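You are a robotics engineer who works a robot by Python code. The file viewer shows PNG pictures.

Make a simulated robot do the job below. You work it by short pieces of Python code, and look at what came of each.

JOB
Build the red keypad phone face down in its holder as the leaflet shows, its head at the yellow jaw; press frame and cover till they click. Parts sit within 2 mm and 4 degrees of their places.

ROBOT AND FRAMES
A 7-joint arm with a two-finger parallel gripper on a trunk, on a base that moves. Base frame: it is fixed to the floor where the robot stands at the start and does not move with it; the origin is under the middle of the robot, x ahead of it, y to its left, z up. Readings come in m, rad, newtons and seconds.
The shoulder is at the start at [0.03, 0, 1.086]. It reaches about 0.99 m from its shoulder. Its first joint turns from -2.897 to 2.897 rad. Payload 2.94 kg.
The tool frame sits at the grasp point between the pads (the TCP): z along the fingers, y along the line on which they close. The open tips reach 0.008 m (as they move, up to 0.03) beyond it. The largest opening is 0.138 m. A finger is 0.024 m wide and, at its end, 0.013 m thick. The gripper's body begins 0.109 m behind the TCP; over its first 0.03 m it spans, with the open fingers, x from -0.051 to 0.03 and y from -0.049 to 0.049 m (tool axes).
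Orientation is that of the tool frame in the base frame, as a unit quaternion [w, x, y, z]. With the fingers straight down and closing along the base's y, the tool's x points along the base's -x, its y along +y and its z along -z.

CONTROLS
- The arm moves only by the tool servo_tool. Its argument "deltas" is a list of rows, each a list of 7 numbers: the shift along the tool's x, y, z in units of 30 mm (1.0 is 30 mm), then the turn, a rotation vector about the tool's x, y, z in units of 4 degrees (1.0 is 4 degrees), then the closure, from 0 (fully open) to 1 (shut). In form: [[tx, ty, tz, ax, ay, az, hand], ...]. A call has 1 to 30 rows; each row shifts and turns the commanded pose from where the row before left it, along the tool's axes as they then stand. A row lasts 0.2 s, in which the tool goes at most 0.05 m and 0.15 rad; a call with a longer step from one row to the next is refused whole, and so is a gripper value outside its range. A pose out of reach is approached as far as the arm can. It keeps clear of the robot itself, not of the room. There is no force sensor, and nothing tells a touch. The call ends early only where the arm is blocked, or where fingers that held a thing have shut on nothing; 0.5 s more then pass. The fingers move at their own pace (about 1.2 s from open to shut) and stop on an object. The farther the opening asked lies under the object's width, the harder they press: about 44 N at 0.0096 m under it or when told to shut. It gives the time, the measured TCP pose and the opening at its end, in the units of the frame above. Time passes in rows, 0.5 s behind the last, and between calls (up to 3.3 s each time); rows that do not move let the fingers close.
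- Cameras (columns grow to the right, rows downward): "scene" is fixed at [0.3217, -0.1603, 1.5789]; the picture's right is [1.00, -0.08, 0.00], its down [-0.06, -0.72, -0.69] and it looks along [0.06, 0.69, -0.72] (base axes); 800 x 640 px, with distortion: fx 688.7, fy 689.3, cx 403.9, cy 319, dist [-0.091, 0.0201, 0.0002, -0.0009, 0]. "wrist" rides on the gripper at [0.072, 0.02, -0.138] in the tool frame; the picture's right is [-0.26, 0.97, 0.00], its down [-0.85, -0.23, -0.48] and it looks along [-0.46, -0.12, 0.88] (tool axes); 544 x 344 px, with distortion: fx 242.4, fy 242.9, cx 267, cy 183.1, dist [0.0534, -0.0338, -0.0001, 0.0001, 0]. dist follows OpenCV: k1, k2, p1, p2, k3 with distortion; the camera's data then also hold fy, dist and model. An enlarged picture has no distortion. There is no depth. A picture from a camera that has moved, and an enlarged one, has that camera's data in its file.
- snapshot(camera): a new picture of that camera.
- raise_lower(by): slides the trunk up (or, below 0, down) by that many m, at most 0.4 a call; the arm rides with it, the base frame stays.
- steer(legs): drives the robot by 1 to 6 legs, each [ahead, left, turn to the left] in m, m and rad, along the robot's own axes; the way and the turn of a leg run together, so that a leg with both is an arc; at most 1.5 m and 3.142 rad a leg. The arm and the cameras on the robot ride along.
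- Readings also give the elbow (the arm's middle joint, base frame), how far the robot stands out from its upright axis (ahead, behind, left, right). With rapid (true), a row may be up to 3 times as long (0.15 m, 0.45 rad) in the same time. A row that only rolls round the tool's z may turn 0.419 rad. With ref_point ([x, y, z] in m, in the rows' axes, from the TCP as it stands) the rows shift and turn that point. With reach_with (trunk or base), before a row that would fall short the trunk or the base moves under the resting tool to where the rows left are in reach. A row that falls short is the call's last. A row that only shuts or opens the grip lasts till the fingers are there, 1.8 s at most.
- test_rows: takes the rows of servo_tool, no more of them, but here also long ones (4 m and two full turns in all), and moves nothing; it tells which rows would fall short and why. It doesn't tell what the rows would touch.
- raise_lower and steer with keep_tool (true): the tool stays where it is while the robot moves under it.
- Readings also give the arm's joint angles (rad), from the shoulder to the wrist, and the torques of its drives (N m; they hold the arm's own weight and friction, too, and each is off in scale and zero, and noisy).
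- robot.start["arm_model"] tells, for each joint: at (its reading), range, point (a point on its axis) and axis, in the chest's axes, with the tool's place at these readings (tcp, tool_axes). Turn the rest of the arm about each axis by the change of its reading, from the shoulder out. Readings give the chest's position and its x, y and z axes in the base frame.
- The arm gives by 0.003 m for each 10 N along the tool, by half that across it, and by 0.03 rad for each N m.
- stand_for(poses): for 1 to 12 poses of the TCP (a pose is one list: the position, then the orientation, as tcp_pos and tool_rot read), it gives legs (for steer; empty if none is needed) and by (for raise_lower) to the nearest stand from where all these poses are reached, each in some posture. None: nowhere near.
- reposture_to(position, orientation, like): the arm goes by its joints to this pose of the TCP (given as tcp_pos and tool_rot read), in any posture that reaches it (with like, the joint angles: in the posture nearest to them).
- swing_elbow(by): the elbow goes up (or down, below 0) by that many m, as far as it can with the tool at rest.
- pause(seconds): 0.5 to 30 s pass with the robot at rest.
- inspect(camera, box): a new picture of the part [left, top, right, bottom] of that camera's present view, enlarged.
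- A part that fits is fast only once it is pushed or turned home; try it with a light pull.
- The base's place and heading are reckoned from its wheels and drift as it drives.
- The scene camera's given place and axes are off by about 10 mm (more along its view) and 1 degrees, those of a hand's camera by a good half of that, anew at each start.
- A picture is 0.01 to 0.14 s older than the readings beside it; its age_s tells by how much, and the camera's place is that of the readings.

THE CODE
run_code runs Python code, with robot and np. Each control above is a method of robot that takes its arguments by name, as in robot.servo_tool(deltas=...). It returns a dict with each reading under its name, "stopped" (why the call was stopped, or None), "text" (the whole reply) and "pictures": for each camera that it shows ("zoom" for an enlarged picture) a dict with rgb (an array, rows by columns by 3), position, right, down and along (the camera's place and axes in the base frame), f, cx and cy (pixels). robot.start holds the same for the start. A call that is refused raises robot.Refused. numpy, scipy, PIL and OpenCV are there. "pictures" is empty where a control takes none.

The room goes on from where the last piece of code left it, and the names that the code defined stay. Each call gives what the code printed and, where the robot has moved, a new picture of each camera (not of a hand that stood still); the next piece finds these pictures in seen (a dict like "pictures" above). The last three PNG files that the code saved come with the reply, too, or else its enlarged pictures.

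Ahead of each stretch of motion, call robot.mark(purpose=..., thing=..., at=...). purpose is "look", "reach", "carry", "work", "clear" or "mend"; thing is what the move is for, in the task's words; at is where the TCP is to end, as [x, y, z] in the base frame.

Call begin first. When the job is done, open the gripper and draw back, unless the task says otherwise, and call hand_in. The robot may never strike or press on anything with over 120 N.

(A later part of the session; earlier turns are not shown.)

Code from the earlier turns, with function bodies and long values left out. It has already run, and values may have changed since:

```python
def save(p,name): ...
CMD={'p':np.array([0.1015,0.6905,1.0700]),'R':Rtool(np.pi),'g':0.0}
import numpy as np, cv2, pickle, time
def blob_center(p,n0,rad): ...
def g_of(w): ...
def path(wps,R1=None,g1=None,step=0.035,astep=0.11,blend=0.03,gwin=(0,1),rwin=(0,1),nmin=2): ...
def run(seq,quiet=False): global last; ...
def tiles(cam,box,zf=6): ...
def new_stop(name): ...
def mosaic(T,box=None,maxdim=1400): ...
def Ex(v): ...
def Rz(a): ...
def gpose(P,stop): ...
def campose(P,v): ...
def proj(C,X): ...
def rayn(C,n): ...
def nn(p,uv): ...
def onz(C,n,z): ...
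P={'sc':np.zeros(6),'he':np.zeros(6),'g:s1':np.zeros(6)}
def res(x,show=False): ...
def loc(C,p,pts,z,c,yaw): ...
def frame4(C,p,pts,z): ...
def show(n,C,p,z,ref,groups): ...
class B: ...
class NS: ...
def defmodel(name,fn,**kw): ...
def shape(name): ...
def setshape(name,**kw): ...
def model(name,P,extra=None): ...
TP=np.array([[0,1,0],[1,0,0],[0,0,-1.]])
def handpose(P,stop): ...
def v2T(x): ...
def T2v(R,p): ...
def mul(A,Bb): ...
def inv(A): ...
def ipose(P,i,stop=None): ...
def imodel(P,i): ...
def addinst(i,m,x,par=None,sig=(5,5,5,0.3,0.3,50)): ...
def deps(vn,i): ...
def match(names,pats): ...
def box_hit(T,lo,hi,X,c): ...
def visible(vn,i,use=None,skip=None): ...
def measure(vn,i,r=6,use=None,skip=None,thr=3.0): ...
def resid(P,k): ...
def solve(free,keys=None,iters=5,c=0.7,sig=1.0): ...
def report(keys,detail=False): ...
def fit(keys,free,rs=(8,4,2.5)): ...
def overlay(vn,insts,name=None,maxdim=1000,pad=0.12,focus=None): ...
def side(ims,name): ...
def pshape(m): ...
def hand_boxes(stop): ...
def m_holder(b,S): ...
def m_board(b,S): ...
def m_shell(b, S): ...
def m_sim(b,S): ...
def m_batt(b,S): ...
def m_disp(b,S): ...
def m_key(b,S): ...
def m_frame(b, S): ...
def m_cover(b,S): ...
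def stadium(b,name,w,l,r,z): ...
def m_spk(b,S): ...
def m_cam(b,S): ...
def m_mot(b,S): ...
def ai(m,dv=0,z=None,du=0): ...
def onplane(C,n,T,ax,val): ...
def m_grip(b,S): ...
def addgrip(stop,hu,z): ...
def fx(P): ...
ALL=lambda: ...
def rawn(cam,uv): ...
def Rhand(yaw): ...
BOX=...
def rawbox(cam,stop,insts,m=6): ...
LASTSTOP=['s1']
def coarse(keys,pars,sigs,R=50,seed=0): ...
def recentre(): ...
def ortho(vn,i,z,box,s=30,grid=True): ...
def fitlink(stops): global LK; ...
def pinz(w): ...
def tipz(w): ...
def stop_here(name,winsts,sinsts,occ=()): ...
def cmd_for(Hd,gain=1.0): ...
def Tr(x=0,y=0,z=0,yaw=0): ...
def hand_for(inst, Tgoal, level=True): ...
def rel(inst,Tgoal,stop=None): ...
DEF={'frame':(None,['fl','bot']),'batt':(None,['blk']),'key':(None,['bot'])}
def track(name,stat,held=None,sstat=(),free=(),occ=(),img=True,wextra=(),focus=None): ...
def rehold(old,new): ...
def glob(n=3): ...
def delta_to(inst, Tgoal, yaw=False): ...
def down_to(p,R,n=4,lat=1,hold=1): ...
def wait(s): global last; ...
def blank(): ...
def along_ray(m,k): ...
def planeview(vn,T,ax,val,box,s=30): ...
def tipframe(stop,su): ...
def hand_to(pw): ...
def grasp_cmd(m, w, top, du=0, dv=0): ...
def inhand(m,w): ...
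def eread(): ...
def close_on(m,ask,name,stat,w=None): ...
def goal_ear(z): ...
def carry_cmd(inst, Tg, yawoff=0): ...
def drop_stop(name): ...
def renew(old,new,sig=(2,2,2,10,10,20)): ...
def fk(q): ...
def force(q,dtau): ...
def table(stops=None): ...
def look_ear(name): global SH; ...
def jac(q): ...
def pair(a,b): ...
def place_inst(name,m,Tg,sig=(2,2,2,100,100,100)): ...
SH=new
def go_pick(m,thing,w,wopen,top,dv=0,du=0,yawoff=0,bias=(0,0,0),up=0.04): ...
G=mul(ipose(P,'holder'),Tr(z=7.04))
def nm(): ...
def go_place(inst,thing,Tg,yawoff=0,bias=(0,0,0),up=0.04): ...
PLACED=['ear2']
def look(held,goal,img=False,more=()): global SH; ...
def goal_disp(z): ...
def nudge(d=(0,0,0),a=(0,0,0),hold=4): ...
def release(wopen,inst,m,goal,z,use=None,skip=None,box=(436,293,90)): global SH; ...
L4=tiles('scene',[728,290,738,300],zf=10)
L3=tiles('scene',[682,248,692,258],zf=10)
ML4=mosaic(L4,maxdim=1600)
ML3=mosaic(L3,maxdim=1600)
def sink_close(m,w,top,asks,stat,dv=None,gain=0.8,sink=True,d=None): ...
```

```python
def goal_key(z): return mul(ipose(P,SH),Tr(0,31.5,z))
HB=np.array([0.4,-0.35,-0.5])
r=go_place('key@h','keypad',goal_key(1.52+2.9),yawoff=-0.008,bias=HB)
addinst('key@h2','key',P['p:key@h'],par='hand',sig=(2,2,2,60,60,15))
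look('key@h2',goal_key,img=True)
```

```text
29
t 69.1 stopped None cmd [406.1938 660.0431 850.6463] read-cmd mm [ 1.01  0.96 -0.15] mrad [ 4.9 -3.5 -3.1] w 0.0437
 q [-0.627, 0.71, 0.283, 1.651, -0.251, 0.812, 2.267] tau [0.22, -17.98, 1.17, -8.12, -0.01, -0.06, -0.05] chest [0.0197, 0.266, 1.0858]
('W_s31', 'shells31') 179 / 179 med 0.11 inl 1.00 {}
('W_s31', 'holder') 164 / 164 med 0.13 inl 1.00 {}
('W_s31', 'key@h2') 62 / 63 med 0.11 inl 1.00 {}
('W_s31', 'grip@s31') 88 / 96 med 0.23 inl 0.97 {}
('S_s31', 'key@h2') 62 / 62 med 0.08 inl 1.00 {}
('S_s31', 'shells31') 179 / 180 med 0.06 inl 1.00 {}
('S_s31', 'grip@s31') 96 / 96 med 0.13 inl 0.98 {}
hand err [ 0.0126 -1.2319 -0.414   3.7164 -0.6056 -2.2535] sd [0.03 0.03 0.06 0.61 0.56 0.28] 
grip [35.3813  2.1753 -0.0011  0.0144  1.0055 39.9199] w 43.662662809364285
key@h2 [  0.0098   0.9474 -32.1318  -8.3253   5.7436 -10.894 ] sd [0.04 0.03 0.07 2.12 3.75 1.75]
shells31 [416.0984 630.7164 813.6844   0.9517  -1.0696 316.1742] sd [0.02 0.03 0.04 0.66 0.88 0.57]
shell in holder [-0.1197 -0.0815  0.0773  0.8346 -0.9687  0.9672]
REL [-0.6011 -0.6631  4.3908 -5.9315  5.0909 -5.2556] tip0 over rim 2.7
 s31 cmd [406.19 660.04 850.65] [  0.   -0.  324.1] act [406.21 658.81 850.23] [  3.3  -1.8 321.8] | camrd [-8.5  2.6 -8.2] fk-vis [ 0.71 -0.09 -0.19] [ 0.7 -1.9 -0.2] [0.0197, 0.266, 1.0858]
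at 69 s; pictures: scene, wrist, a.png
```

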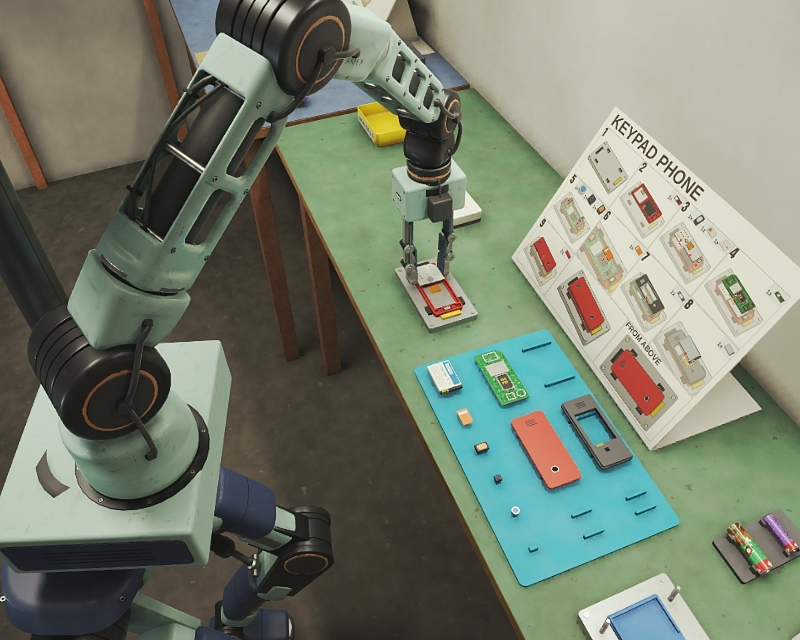

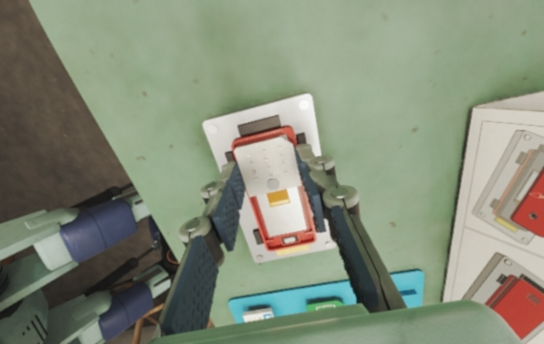

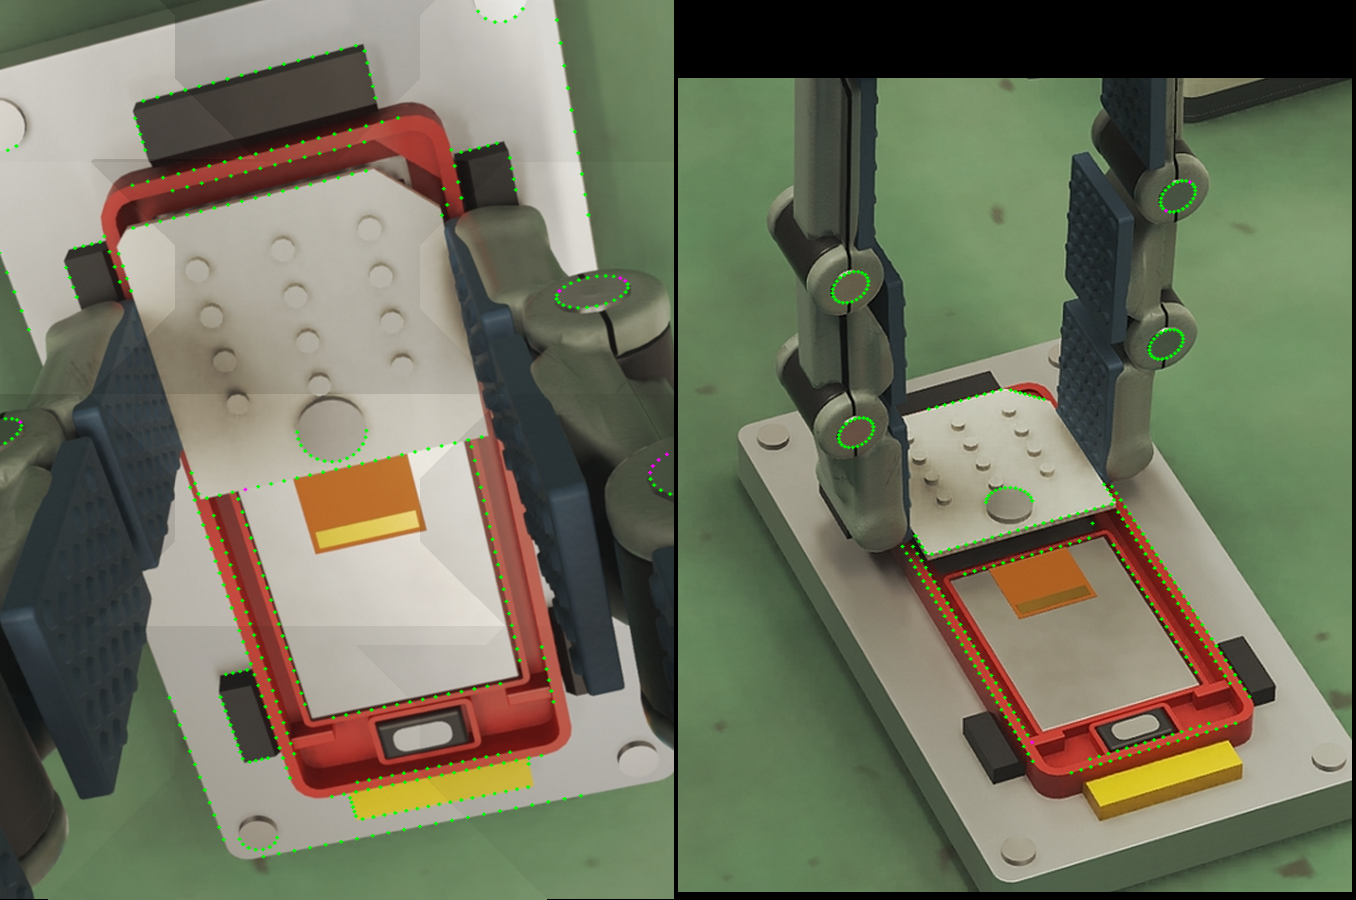

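```python
r=nudge((0,0.5,0),(-1,-1,0))
look('key@h2',goal_key);pair('s31','s32')
```

```text
t 70.2 stopped None cmd [406.1938 660.5431 850.6463] read-cmd mm [ 0.61 -0.04 -1.05] mrad [ 4.5 -0.6 -3. ] w 0.0437
 q [-0.641, 0.714, 0.274, 1.644, -0.26, 0.817, 2.279] tau [0.29, -17.89, 1.16, -8.15, -0.05, -0.07, -0.04] chest [0.0197, 0.266, 1.0858]
('W_s32', 'shells32') 195 / 195 med 0.12 inl 1.00 {}
('W_s32', 'holder') 163 / 163 med 0.11 inl 1.00 {}
('W_s32', 'key@h2') 63 / 63 med 0.14 inl 1.00 {}
('W_s32', 'grip@s32') 87 / 96 med 0.20 inl 0.99 {}
('S_s32', 'key@h2') 62 / 62 med 0.06 inl 1.00 {}
('S_s32', 'shells32') 175 / 176 med 0.06 inl 0.99 {}
('S_s32', 'grip@s32') 96 / 96 med 0.13 inl 0.98 {}
hand err [ 0.9302 -0.6532 -0.4103  3.0626 -0.4923 -2.2107] sd [0.03 0.03 0.05 0.54 0.56 0.29] 
grip [35.3859  2.1809 -0.0054  0.0148  0.9831 39.9054] w 43.671855942793165
key@h2 [  0.0029   0.9466 -32.1392  -8.5771   5.4306 -10.7191] sd [0.03 0.02 0.04 1.46 2.64 1.25]
shells32 [416.0742 630.6692 813.5843   0.6007  -1.1323 315.782 ] sd [0.02 0.03 0.04 0.66 0.88 0.6 ]
shell in holder [-0.1574 -0.1189 -0.0228  0.4836 -1.0315  0.575 ]
REL [  0.7938  -0.2608   4.4869 -17.4113  -0.4615  -4.7069] tip0 over rim 2.81
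 s32 cmd [406.19 660.54 850.65] [-11.1  -5.5 324.1] act [407.12 659.89 850.24] [ -8.3  -6.9 321.8] | camrd [-8.1  3.  -8.6] fk-vis [-0.61  0.13 -0.66] [ 0.7  0.6 -0.3] [0.0197, 0.266, 1.0858]
s31 s32 [-8.  2. -5. -4. -5.  3.  7.] dcmd [0.  0.5 0. ] dact [ 0.92  1.08  0.   -9.4  -8.59  0.01] res0 [-0.48  0.23 -0.52  0.14  0.78 -0.17]
at 70 s; pictures: scene, wrist, a.png
```

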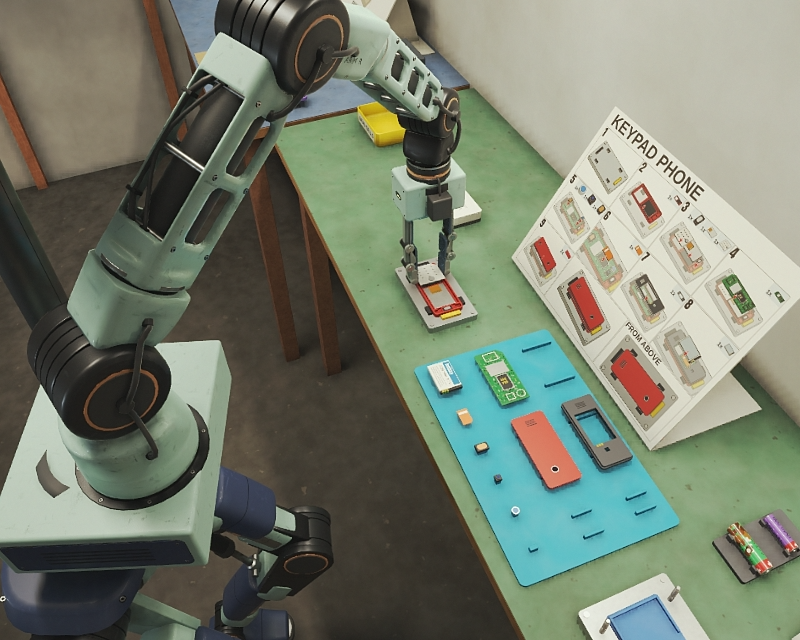

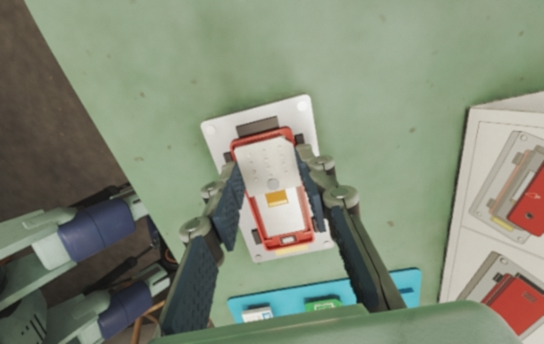

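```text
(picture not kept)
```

```python
r=nudge((-0.5,0,0))
look('key@h2',goal_key);pair('s32','s33')
```

```text
t 71.3 stopped None cmd [405.6938 660.5431 850.6463] read-cmd mm [ 0.41 -0.14  0.15] mrad [ 4.5 -0.6 -3. ] w 0.0437
 q [-0.642, 0.712, 0.274, 1.646, -0.26, 0.817, 2.281] tau [0.23, -17.76, 1.17, -8.29, -0.03, -0.07, -0.04] chest [0.0197, 0.266, 1.0858]
('W_s33', 'shells33') 184 / 184 med 0.10 inl 1.00 {}
('W_s33', 'holder') 167 / 168 med 0.12 inl 1.00 {}
('W_s33', 'key@h2') 62 / 63 med 0.09 inl 1.00 {}
('W_s33', 'grip@s33') 87 / 96 med 0.22 inl 0.98 {}
('S_s33', 'key@h2') 62 / 62 med 0.06 inl 1.00 {}
('S_s33', 'shells33') 173 / 174 med 0.05 inl 0.99 {}
('S_s33', 'grip@s33') 96 / 96 med 0.16 inl 0.99 {}
hand err [ 0.4213 -0.5631 -0.3932  3.0119 -0.5424 -2.2921] sd [0.03 0.03 0.04 0.52 0.57 0.28] 
grip [35.3726  2.1776 -0.007   0.02    1.0085 39.9198] w 43.64510411764005
key@h2 [  0.0031   0.9469 -32.1423  -8.5632   5.5001 -10.6744] sd [0.02 0.01 0.03 1.18 2.15 1.02]
shells33 [416.0765 630.6608 813.5586   0.2627  -1.1122 315.8564] sd [0.02 0.03 0.04 0.67 0.88 0.62]
shell in holder [-0.1578 -0.1276 -0.0485  0.1456 -1.0113  0.6494]
REL [ -0.1331   0.1436   4.5381 -17.1233  -0.4421  -4.8189] tip0 over rim 2.86
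 s33 cmd [405.69 660.54 850.65] [-11.1  -5.5 324.1] act [406.12 659.98 850.25] [ -8.4  -7.  321.8] | camrd [-7.9  2.6 -7.6] fk-vis [-0.47  0.3  -0.29] [0.5 0.4 0. ] [0.0197, 0.266, 1.0858]
s32 s33 [-1. -1.  0.  1.  0.  0.  1.] dcmd [-0.5  0.   0. ] dact [-1.01  0.09  0.02 -0.05 -0.05 -0.08] res0 [ 0.03  0.2   0.42 -0.18 -0.23  0.39]
at 71 s; pictures: scene, wrist, a.png
```

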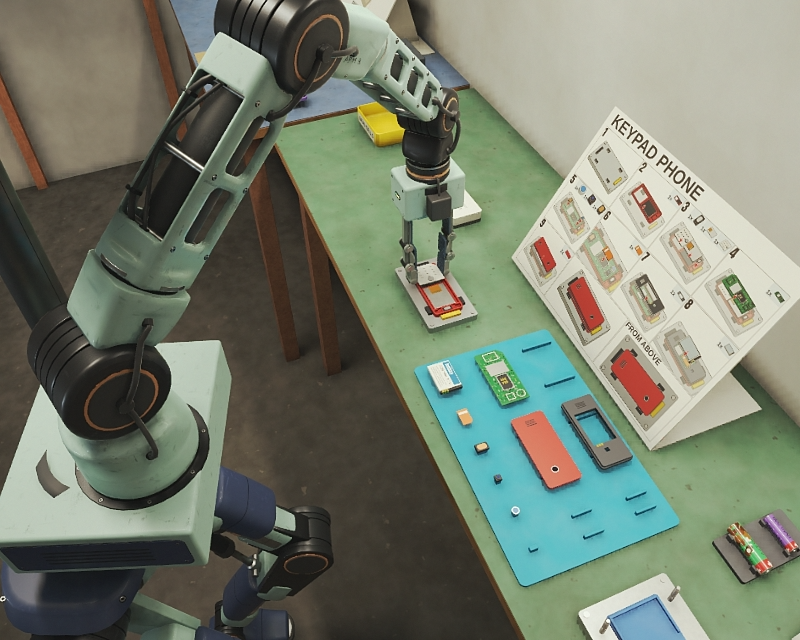

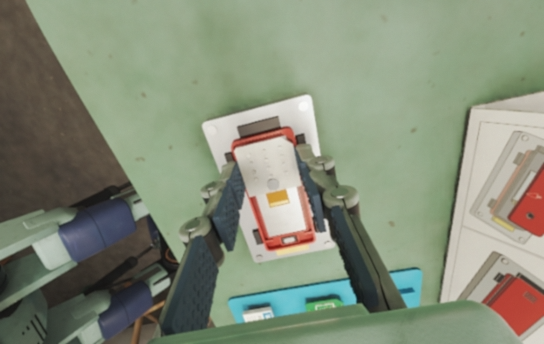

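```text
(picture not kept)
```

```python
release(48,'key2','key',goal_key,-4.15,skip=['bot'])
```

```text
t 72.5 stopped None cmd [405.6938 660.5431 850.6463] read-cmd mm [ 0.41 -0.04  0.15] mrad [-5.5 -0.8 -3.1] w 0.048
 q [-0.648, 0.717, 0.271, 1.637, -0.262, 0.827, 2.285] tau [0.31, -18.14, 1.07, -8.02, -0.05, -0.06, -0.04] chest [0.0197, 0.266, 1.0858]
('W_s34', 'shells34') 251 / 251 med 0.18 inl 0.96 {}
('W_s34', 'holder') 167 / 167 med 0.09 inl 1.00 {}
('W_s34', 'key2') 97 / 97 med 0.08 inl 1.00 {}
('W_s34', 'grip@s34') 85 / 96 med 0.22 inl 0.94 {}
('S_s34', 'shells34') 214 / 214 med 0.05 inl 1.00 {}
('S_s34', 'key2') 80 / 83 med 0.19 inl 0.86 {'out.L': -2.2}
('S_s34', 'grip@s34') 96 / 96 med 0.15 inl 0.96 {}
hand err [ 0.4077 -0.4869 -0.3585 -4.9988 -0.6161 -2.5499] sd [0.03 0.03 0.05 0.57 0.56 0.27] 
grip [37.8768  2.2751  0.0024  0.0081  1.0057 39.9148] w 48.65354861005013
shells34 [416.0637 630.6475 813.5606   0.4237  -0.9682 316.2957] sd [0.02 0.02 0.03 0.52 0.87 0.5 ]
key2 [406.3001 660.6687 809.6719  -3.5586   2.113  329.6978] sd [0.03 0.03 0.05 2.   3.69 1.52]
shell in holder [-0.1741 -0.1363 -0.0465  0.3066 -0.8672  1.0888]
SEAT [ 0.055   0.0673 -3.9021 -3.9693  3.0867 13.4033]
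at 73 s; pictures: scene, wrist, a.png
```

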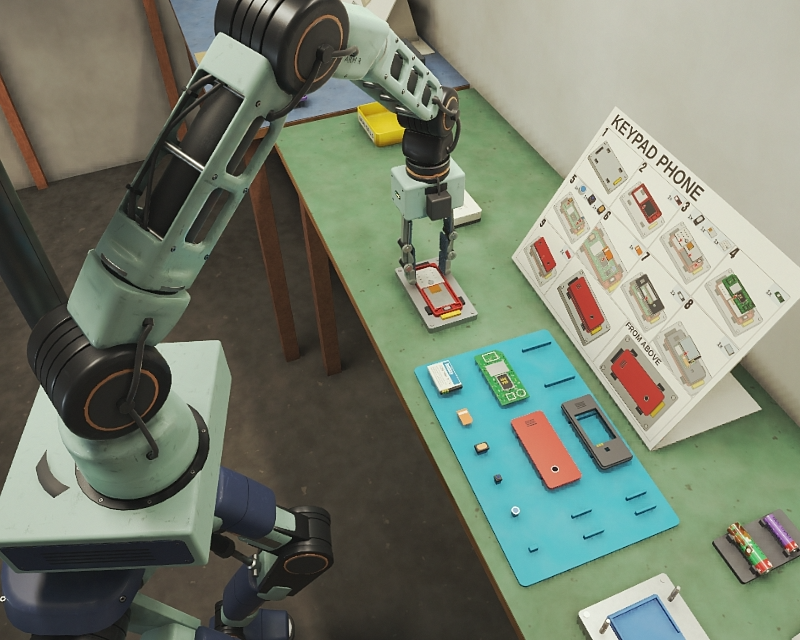

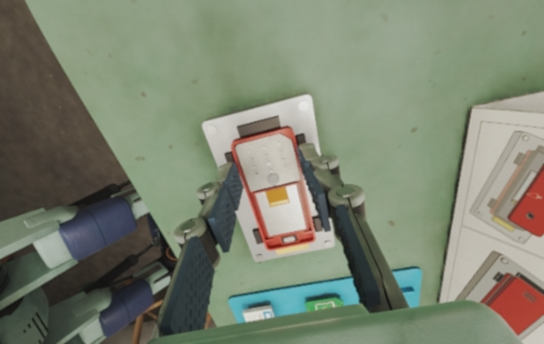

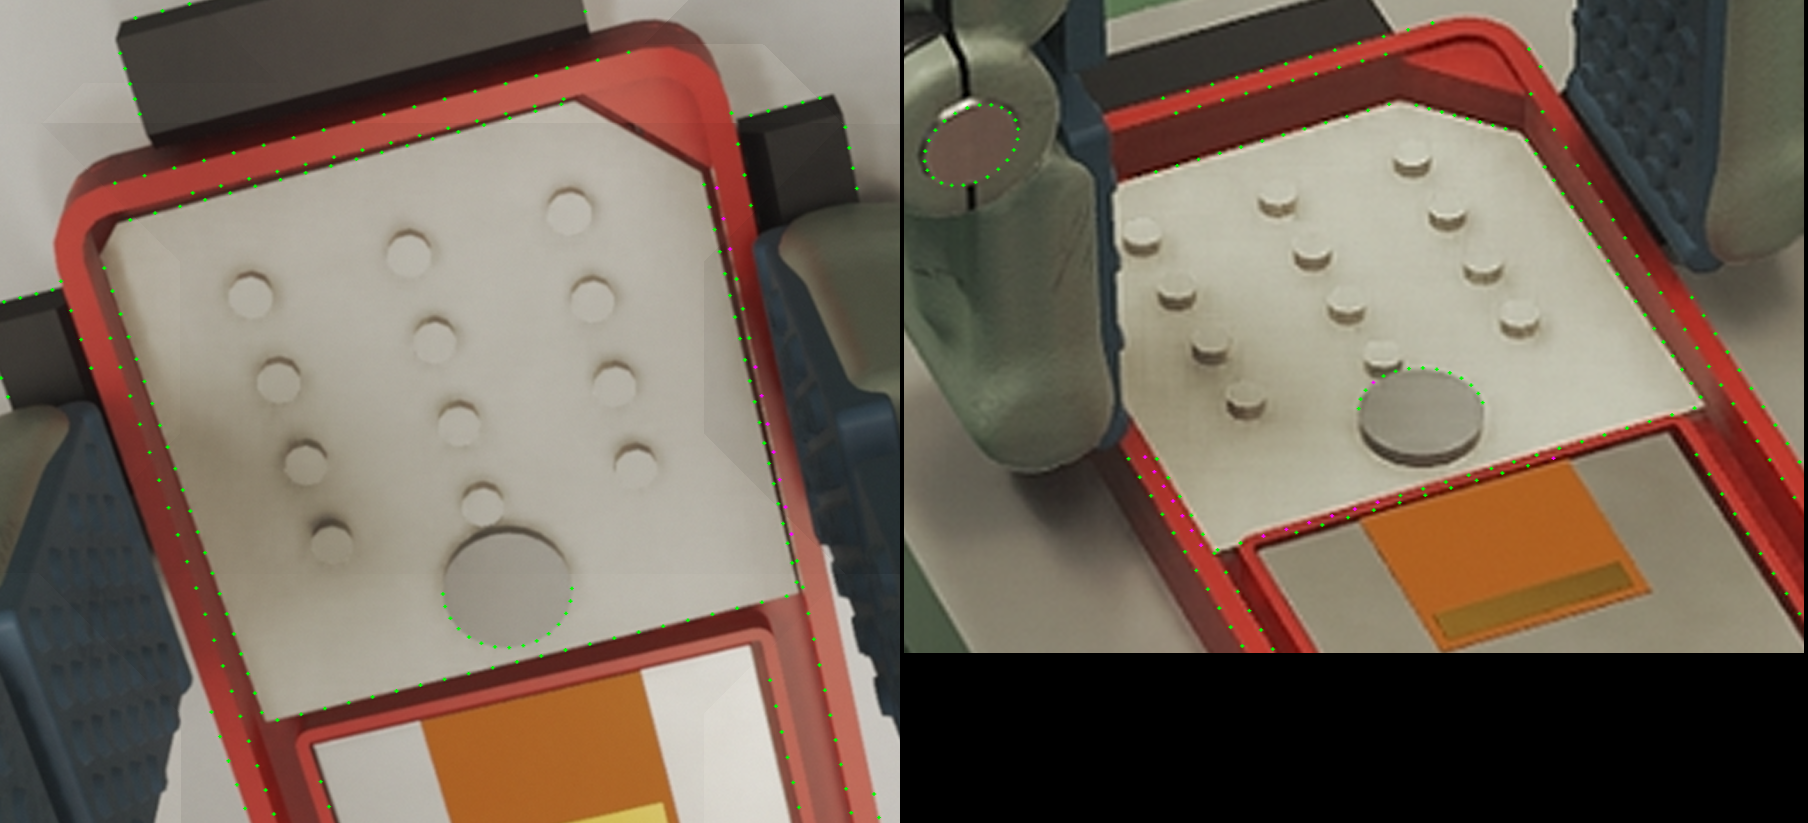

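```python
r=go_pick('board','circuit board',44,52,1.2,bias=(0.2,-0.4,-0.2),up=0.035)
ks=track(nm(),['board','cover'],None,img=False);print(inhand('board',44));blank();table([LASTSTOP[0]])
```

```text
17
t 76.0 stopped None cmd [494.187  446.5144 839.4165] read-cmd mm [2.21 1.29 0.78] mrad [ 0.4 -2.8  0.6] w 0.0522
 q [-0.199, 0.623, 0.236, 1.848, -0.215, 0.691, 1.836] tau [0.31, -16.71, 0.85, -7.21, 0.01, -0.08, -0.02] chest [0.0197, 0.266, 1.0857]
('W_s35', 'board') 259 / 269 med 0.16 inl 1.00 {'simi.F': 0.8}
('W_s35', 'cover') 182 / 182 med 0.20 inl 1.00 {'gr.F': -0.7}
('W_s35', 'grip@s35') 89 / 96 med 0.24 inl 0.97 {}
('S_s35', 'grip@s35') 96 / 96 med 0.18 inl 1.00 {}
hand err [ 1.2887 -0.0752  0.5511  3.0422 -3.667   0.4593] sd [0.02 0.02 0.05 0.55 0.66 0.16] 
grip [39.8387  2.4618 -0.     -0.0033  1.0188 39.9129] w 52.57744157051214
[-1.2817 -0.0607  0.4542 -1.9192  4.3626 -0.4591]
 s35 cmd [494.19 446.51 839.42] [  0.   -0.  290.4] act [495.48 446.44 839.97] [  1.9  -4.4 290.9] | camrd [-11.1   4.3  -6.8] fk-vis [ 0.59  0.68 -0.37] [-0.6 -0.3  2.3] [0.0197, 0.266, 1.0857]
at 76 s; pictures: scene, wrist, a.png
```

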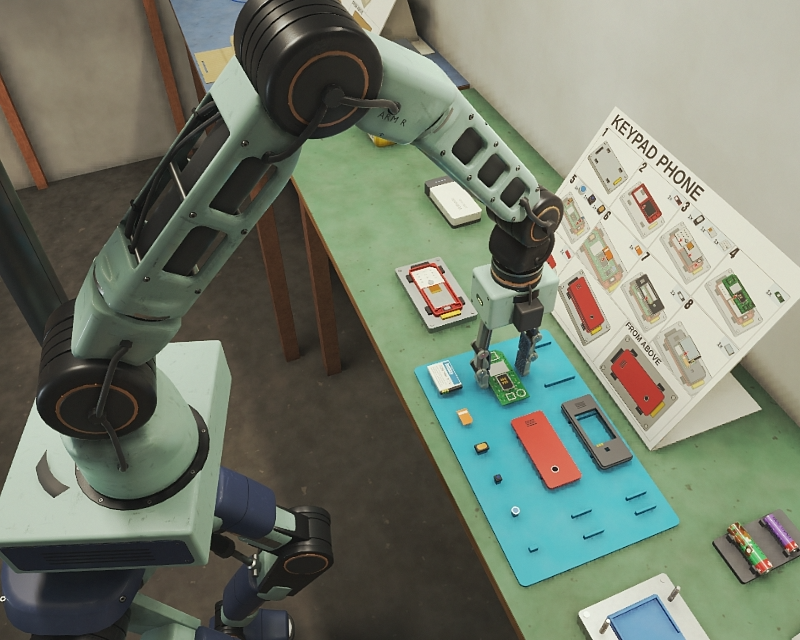

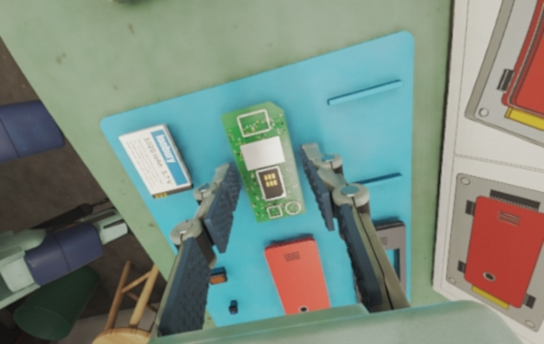

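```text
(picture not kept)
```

```python
RC=np.array([-0.3,-0.8,1.2])
def centredR():
    e=P['g:'+LASTSTOP[0]][3:]-RC;return Ex(np.clip(e,-3,3)*1e-3)@CMD['R']
def sink_close(m,w,asks,stat,d=(0,0,0)):
    x=inhand(m,w);d=np.array(d,float);R=centredR();p=CMD['p']+d/1000
    seq=down_to(p,R,1,1,hold=2 if np.abs(d).max()>0.5 else 0);x[:3]-=handpose(P,LASTSTOP[0])[0].T@np.round(d)
    run(seq+[(p,R,g_of(a/1000)) for a in list(asks)+[asks[-1]]])
    x[2]-=tipz(w);x[0]=0;x[5]=np.round(x[5]/1570.8)*1570.8
    addinst(m+'@h',m,x,par='hand',sig=(2,2,2,60,60,20 if m!='mot' else .01))
    ks=track(nm(),stat,m+'@h',focus=[m+'@h']);print('in hand',inhand(m+'@h',w));print('moved',rel(m+'@h',ipose(P,m)));return ks
ks=sink_close('board',44,[46.8,43.6,40.4],['cover','batt'],d=(-1,0,-1))
```

```text
t 77.9 stopped None cmd [493.187  446.5144 838.4165] read-cmd mm [1.91 0.39 0.08] mrad [-2.6  0.1  1.3] w 0.0442
 q [-0.201, 0.623, 0.234, 1.854, -0.215, 0.686, 1.838] tau [0.27, -16.06, 0.89, -7.52, 0.01, -0.09, -0.05] chest [0.0197, 0.266, 1.0857]
('W_s36', 'cover') 174 / 174 med 0.16 inl 1.00 {}
('W_s36', 'batt') 88 / 92 med 0.19 inl 0.98 {'blue.F': 0.7}
('W_s36', 'board@h') 229 / 236 med 0.21 inl 1.00 {}
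('W_s36', 'grip@s36') 93 / 96 med 0.20 inl 0.96 {}
('S_s36', 'board@h') 175 / 175 med 0.08 inl 0.99 {}
('S_s36', 'grip@s36') 96 / 96 med 0.16 inl 0.96 {}
hand err [ 1.362   0.1943  0.6202 -1.615  -0.53    1.5256] sd [0.03 0.03 0.05 0.62 0.55 0.21] 
grip [35.4808  2.1639 -0.0101 -0.0017  0.9897 39.9319] w 43.861608508644416
board@h [ -0.0055  -0.4585 -32.2974  -0.5583   3.0971  -0.287 ] sd [0.01 0.02 0.06 0.99 2.26 0.38]
in hand [-0.0055 -0.4585  1.3555 -0.5583  3.0971 -0.287 ]
moved [ 0.4383  0.0761 -0.0243 -0.1482 -0.5318  0.5005]
at 78 s; pictures: scene, wrist, a.png
```

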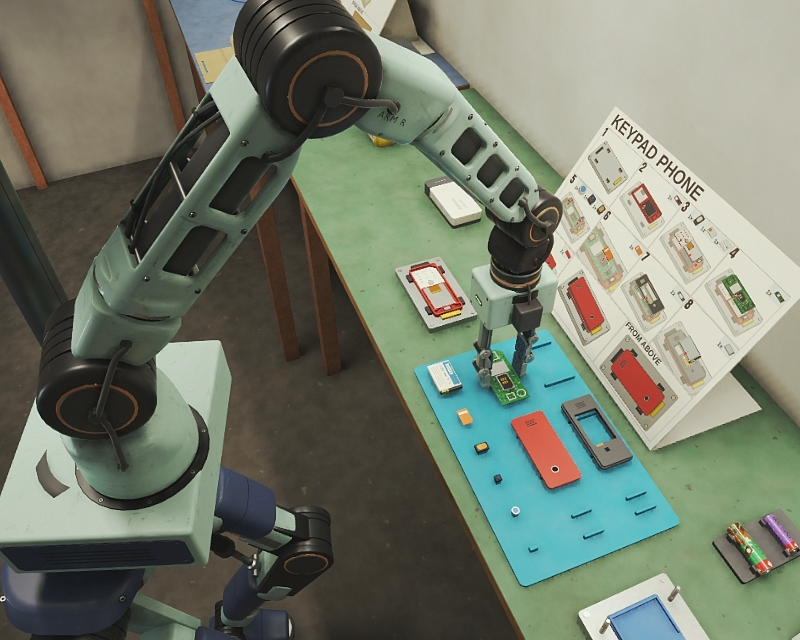

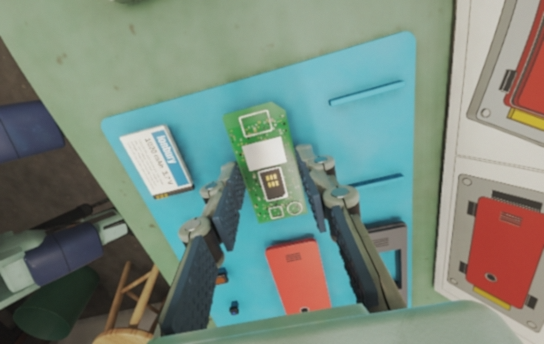

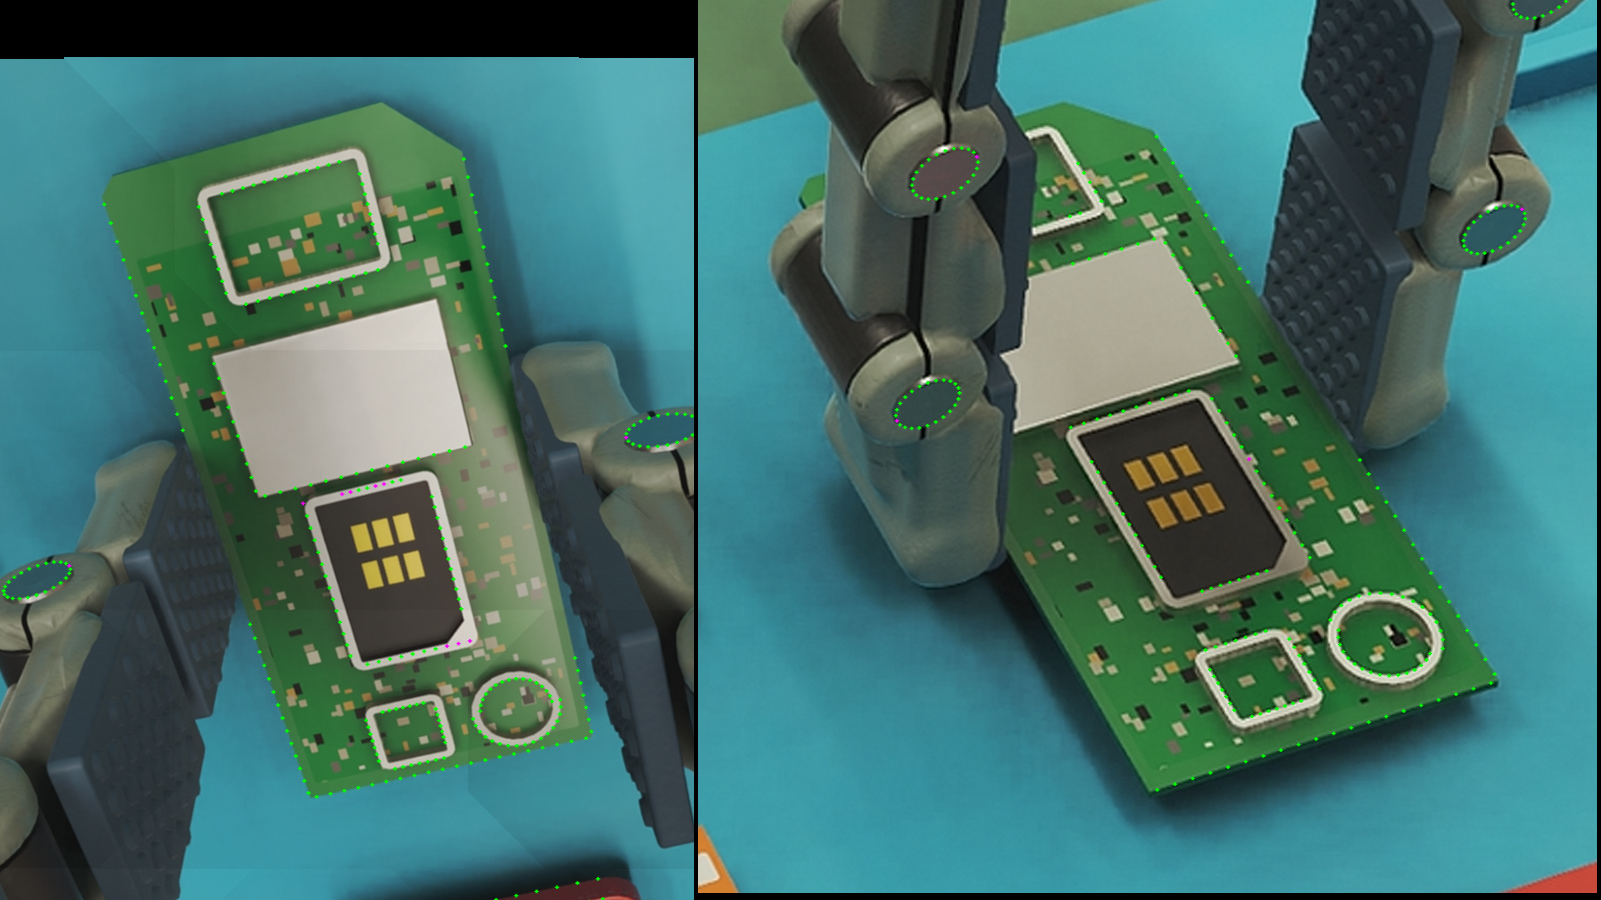

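```python
def goal_board(z): return mul(ipose(P,SH),Tr(0,5.8,z))
def go_place(inst,thing,Tg,yawoff=0,bias=(0,0,0),up=0.04,tilt=(0,0)):
    x=P['p:'+inst];yaw=T2v(*Tg)[5]*1e-3-yawoff;Rh=Rz(yaw)@Ex([tilt[0],tilt[1],0])
    p=(Tg[1]-Rh@x[:3]-np.array(bias))/1000;R=Ex(-RC*1e-3)@Rh@TP
    robot.mark(purpose='carry',thing=thing,at=[float(x) for x in p])
    a=CMD['p']+[0,0,up];L=np.linalg.norm(a-p)+up+0.03
    seq=path([a,p+[0,0,0.032],p],R,step=0.035 if L>0.35 else 0.028,blend=0.02,rwin=(0.02/L,1-0.025/L));seq+=[seq[-1]]*min(4,30-len(seq))
    print(len(seq));return run(seq)
HB=np.array([0.5,-0.65,-0.5])
r=go_place('board@h','circuit board',goal_board(1.36+3.0),bias=HB,tilt=(0.0175,0))
addinst('board@h2','board',P['p:board@h'],par='hand',sig=(2,2,2,60,60,15))
look('board@h2',goal_board,img=True)
```

```text
19
t 81.8 stopped None cmd [413.7946 636.707  850.7236] read-cmd mm [-0.29  0.79 -0.22] mrad [ 1.4 -4.7 -1.3] w 0.0442
 q [-0.586, 0.679, 0.269, 1.707, -0.222, 0.775, 2.211] tau [0.22, -17.43, 1.1, -8.19, 0.0, -0.07, -0.05] chest [0.0197, 0.266, 1.0854]
('W_s37', 'shells37') 104 / 105 med 0.18 inl 0.90 {'rim.R': 1.3}
('W_s37', 'holder') 191 / 191 med 0.09 inl 1.00 {}
('W_s37', 'board@h2') 226 / 235 med 0.22 inl 1.00 {'sim.H': -0.9}
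('W_s37', 'grip@s37') 88 / 96 med 0.24 inl 0.97 {}
('S_s37', 'board@h2') 192 / 193 med 0.15 inl 0.99 {'simi.H': 0.8}
('S_s37', 'shells37') 107 / 107 med 0.06 inl 0.99 {}
('S_s37', 'grip@s37') 93 / 96 med 0.19 inl 0.95 {}
hand err [-0.4422 -0.7629 -0.025   0.396  -4.9486  0.5618] sd [0.03 0.03 0.04 0.61 0.58 0.27] 
grip [35.4664  2.148  -0.0082 -0.0011  1.0108 39.9296] w 43.83283472200845
board@h2 [ -0.0163  -0.4774 -32.3811  -1.2087   3.6209  -0.2681] sd [0.01 0.02 0.05 0.87 2.32 0.4 ]
shells37 [416.035  630.6552 813.598    0.4494  -0.9433 316.2262] sd [0.02 0.03 0.05 0.77 0.92 0.56]
shell in holder [-0.199  -0.1201 -0.0091  0.3324 -0.8423  1.0192]
REL [-0.782   0.132   4.7144 15.2173  0.4078 -0.7786] tip0 over rim 3.25
 s37 cmd [413.79 636.71 850.72] [ 18.    0.7 315.1] act [413.35 635.94 850.7 ] [ 16.9  -4.2 315.7] | camrd [-7.5  3.9 -7.7] fk-vis [ 0.37 -0.7  -1.  ] [-1.4  0.6  0.1] [0.0197, 0.266, 1.0854]
at 82 s; pictures: scene, wrist, a.png
```

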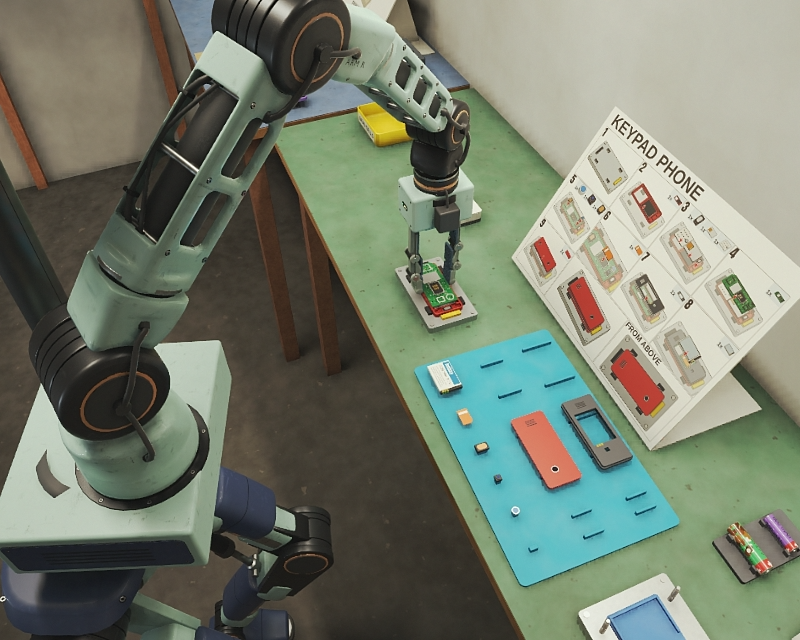

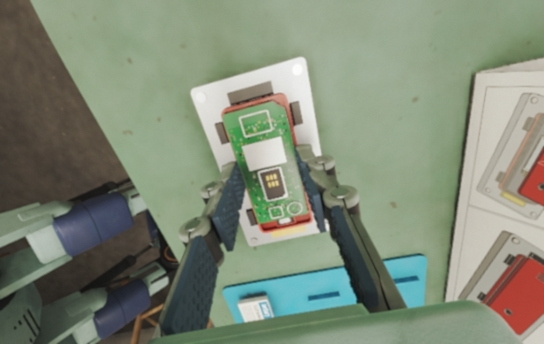

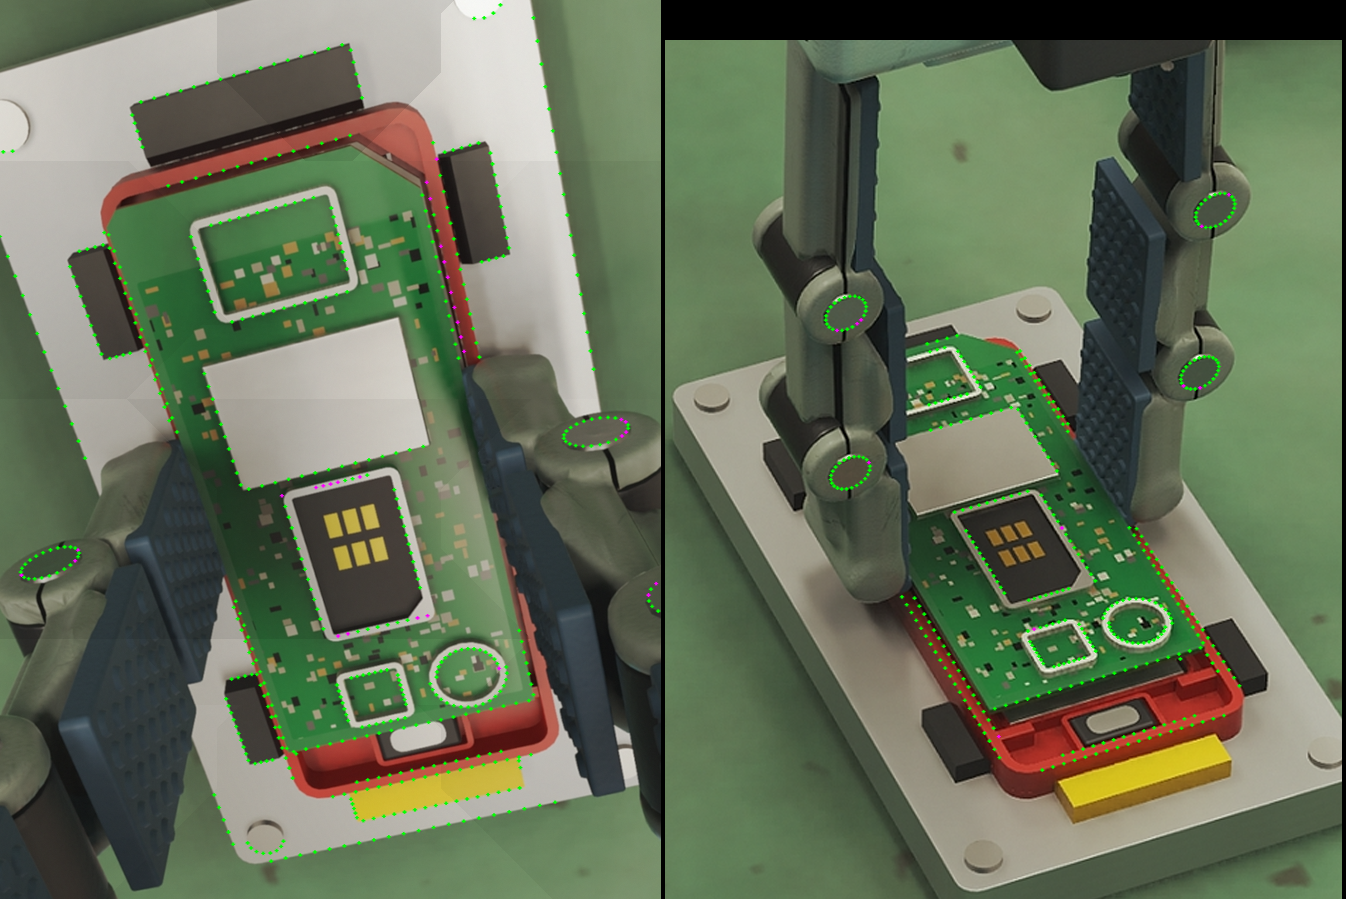

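```python
r=nudge((1.1,0,0),(0,0.5,0))
look('board@h2',goal_board);pair('s37','s38')
```

```text
t 82.9 stopped None cmd [414.8946 636.707  850.7236] read-cmd mm [-0.39  0.79 -0.82] mrad [ 1.7 -1.9  1.5] w 0.0442
 q [-0.578, 0.684, 0.274, 1.698, -0.215, 0.784, 2.201] tau [0.16, -17.6, 1.21, -8.01, 0.01, -0.09, -0.05] chest [0.0197, 0.266, 1.0854]
('W_s38', 'shells38') 106 / 107 med 0.14 inl 1.00 {}
('W_s38', 'holder') 189 / 190 med 0.09 inl 1.00 {}
('W_s38', 'board@h2') 228 / 236 med 0.22 inl 1.00 {'sim.H': -0.7}
('W_s38', 'grip@s38') 87 / 96 med 0.22 inl 0.97 {}
('S_s38', 'board@h2') 192 / 192 med 0.11 inl 1.00 {'simi.H': 0.7}
('S_s38', 'shells38') 92 / 92 med 0.04 inl 1.00 {'dw.R': 0.9}
('S_s38', 'grip@s38') 85 / 96 med 0.18 inl 0.98 {}
hand err [-0.4207 -0.8244 -0.0524  1.2972 -0.4759  0.6548] sd [0.03 0.03 0.04 0.57 0.6  0.27] 
grip [35.4811  2.1273 -0.0056 -0.0018  0.9926 39.9243] w 43.86221539655366
board@h2 [ -0.0066  -0.486  -32.3764  -0.8484   3.4909  -0.4189] sd [0.01 0.01 0.03 0.58 1.64 0.28]
shells38 [416.071  630.6429 813.5684   0.568   -0.9122 316.1893] sd [0.02 0.03 0.06 0.83 0.93 0.55]
shell in holder [-0.1686 -0.1429 -0.0388  0.451  -0.8113  0.9823]
REL [-0.0192 -0.1439  4.7204 19.0525  8.3721 -0.8631] tip0 over rim 3.23
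 s38 cmd [414.89 636.71 850.72] [ 19.4   4.8 315.1] act [414.47 635.88 850.67] [ 20.5   4.  315.7] | camrd [-8.9  3.3 -6.6] fk-vis [-0.24  0.23 -0.44] [ 0.6  1.1 -0.5] [0.0197, 0.266, 1.0854]
s37 s38 [ 5.  3.  3. -5.  4.  5. -6.] dcmd [1.1 0.  0. ] dact [ 1.12 -0.06 -0.03  0.9   8.84  0.1 ] res0 [ 0.03 -0.03  0.05  0.91  0.3  -0.54]
at 83 s; pictures: scene, wrist, a.png
```

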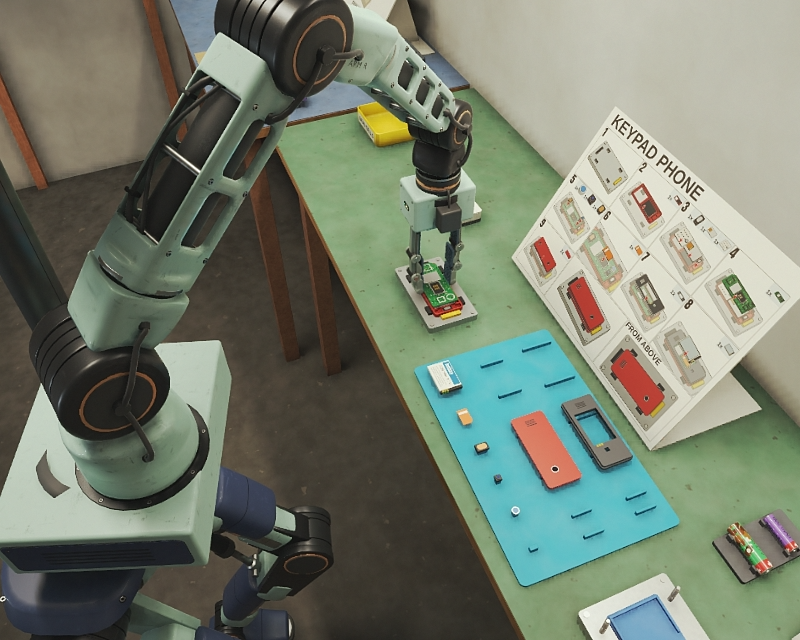

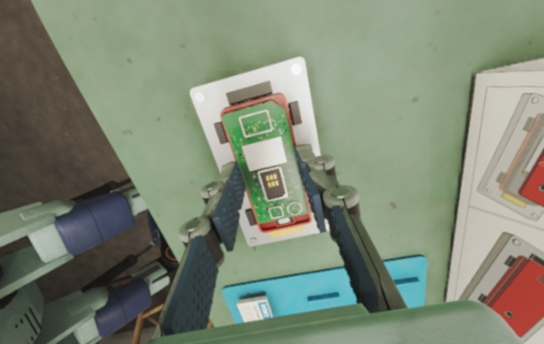

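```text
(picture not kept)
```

```python
def release(wopen,inst,m,goal,z,use=None,skip=None,d=(0,0,0),R=None,base=None):
    global SH
    p=CMD['p']+np.array(d)/1000;R=centredR() if R is None else R
    run([(p,R,CMD['g'])]+[(p,R,g_of(wopen/1000))]*3)
    place_inst(inst,m,goal(z),sig=(2,2,2,100,100,100 if m!='mot' else .01));DEF[inst]=(use,skip)
    name=nm();new='shell'+name;renew(SH,new,(1,1,.3,1,1,10));SH=new
    track(name,[SH,'holder',inst],None,sstat=[SH,inst],free=[SH,inst],occ=[SH,inst]+PLACED,focus=[inst]);PLACED.append(inst)
    print('shell in holder',rel(SH,G));print('SEAT',rel(inst,goal(0)))
release(48.5,'board2','board',goal_board,-1.3,d=(-0.2,0,0))
```

```text
t 84.0 stopped None cmd [414.6946 636.707  850.7236] read-cmd mm [-0.19  0.39 -1.02] mrad [ 0.1 -2.2  2. ] w 0.0485
 q [-0.579, 0.688, 0.272, 1.696, -0.215, 0.782, 2.201] tau [0.37, -17.72, 1.15, -7.84, -0.01, -0.07, -0.05] chest [0.0197, 0.266, 1.0854]
('W_s39', 'shells39') 187 / 187 med 0.23 inl 0.99 {}
('W_s39', 'holder') 195 / 196 med 0.13 inl 1.00 {}
('W_s39', 'board2') 257 / 269 med 0.17 inl 0.99 {'simi.F': 0.9}
('W_s39', 'grip@s39') 91 / 96 med 0.21 inl 0.92 {}
('S_s39', 'shells39') 156 / 157 med 0.10 inl 1.00 {}
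('S_s39', 'board2') 208 / 208 med 0.15 inl 0.99 {'simi.H': 0.9}
('S_s39', 'grip@s39') 88 / 96 med 0.17 inl 0.97 {}
hand err [-0.1102 -0.3391 -1.0054  0.0836 -1.1825  0.8511] sd [0.03 0.03 0.04 0.61 0.6  0.26] 
grip [37.9754  2.3147 -0.0026  0.0101  1.011  39.894 ] w 48.85071265807584
shells39 [416.0507 630.6489 813.5724   0.1942  -1.0099 316.1775] sd [0.02 0.02 0.04 0.62 0.9  0.43]
board2 [414.2276 636.0561 812.388    0.1622   3.6984 315.0166] sd [0.02 0.02 0.04 0.82 2.31 0.44]
shell in holder [-0.186  -0.131  -0.0347  0.0771 -0.9089  0.9706]
SEAT [-0.0526 -0.0942 -1.1855 -0.0332  4.7081 -1.1613]
at 84 s; pictures: scene, wrist, a.png
```

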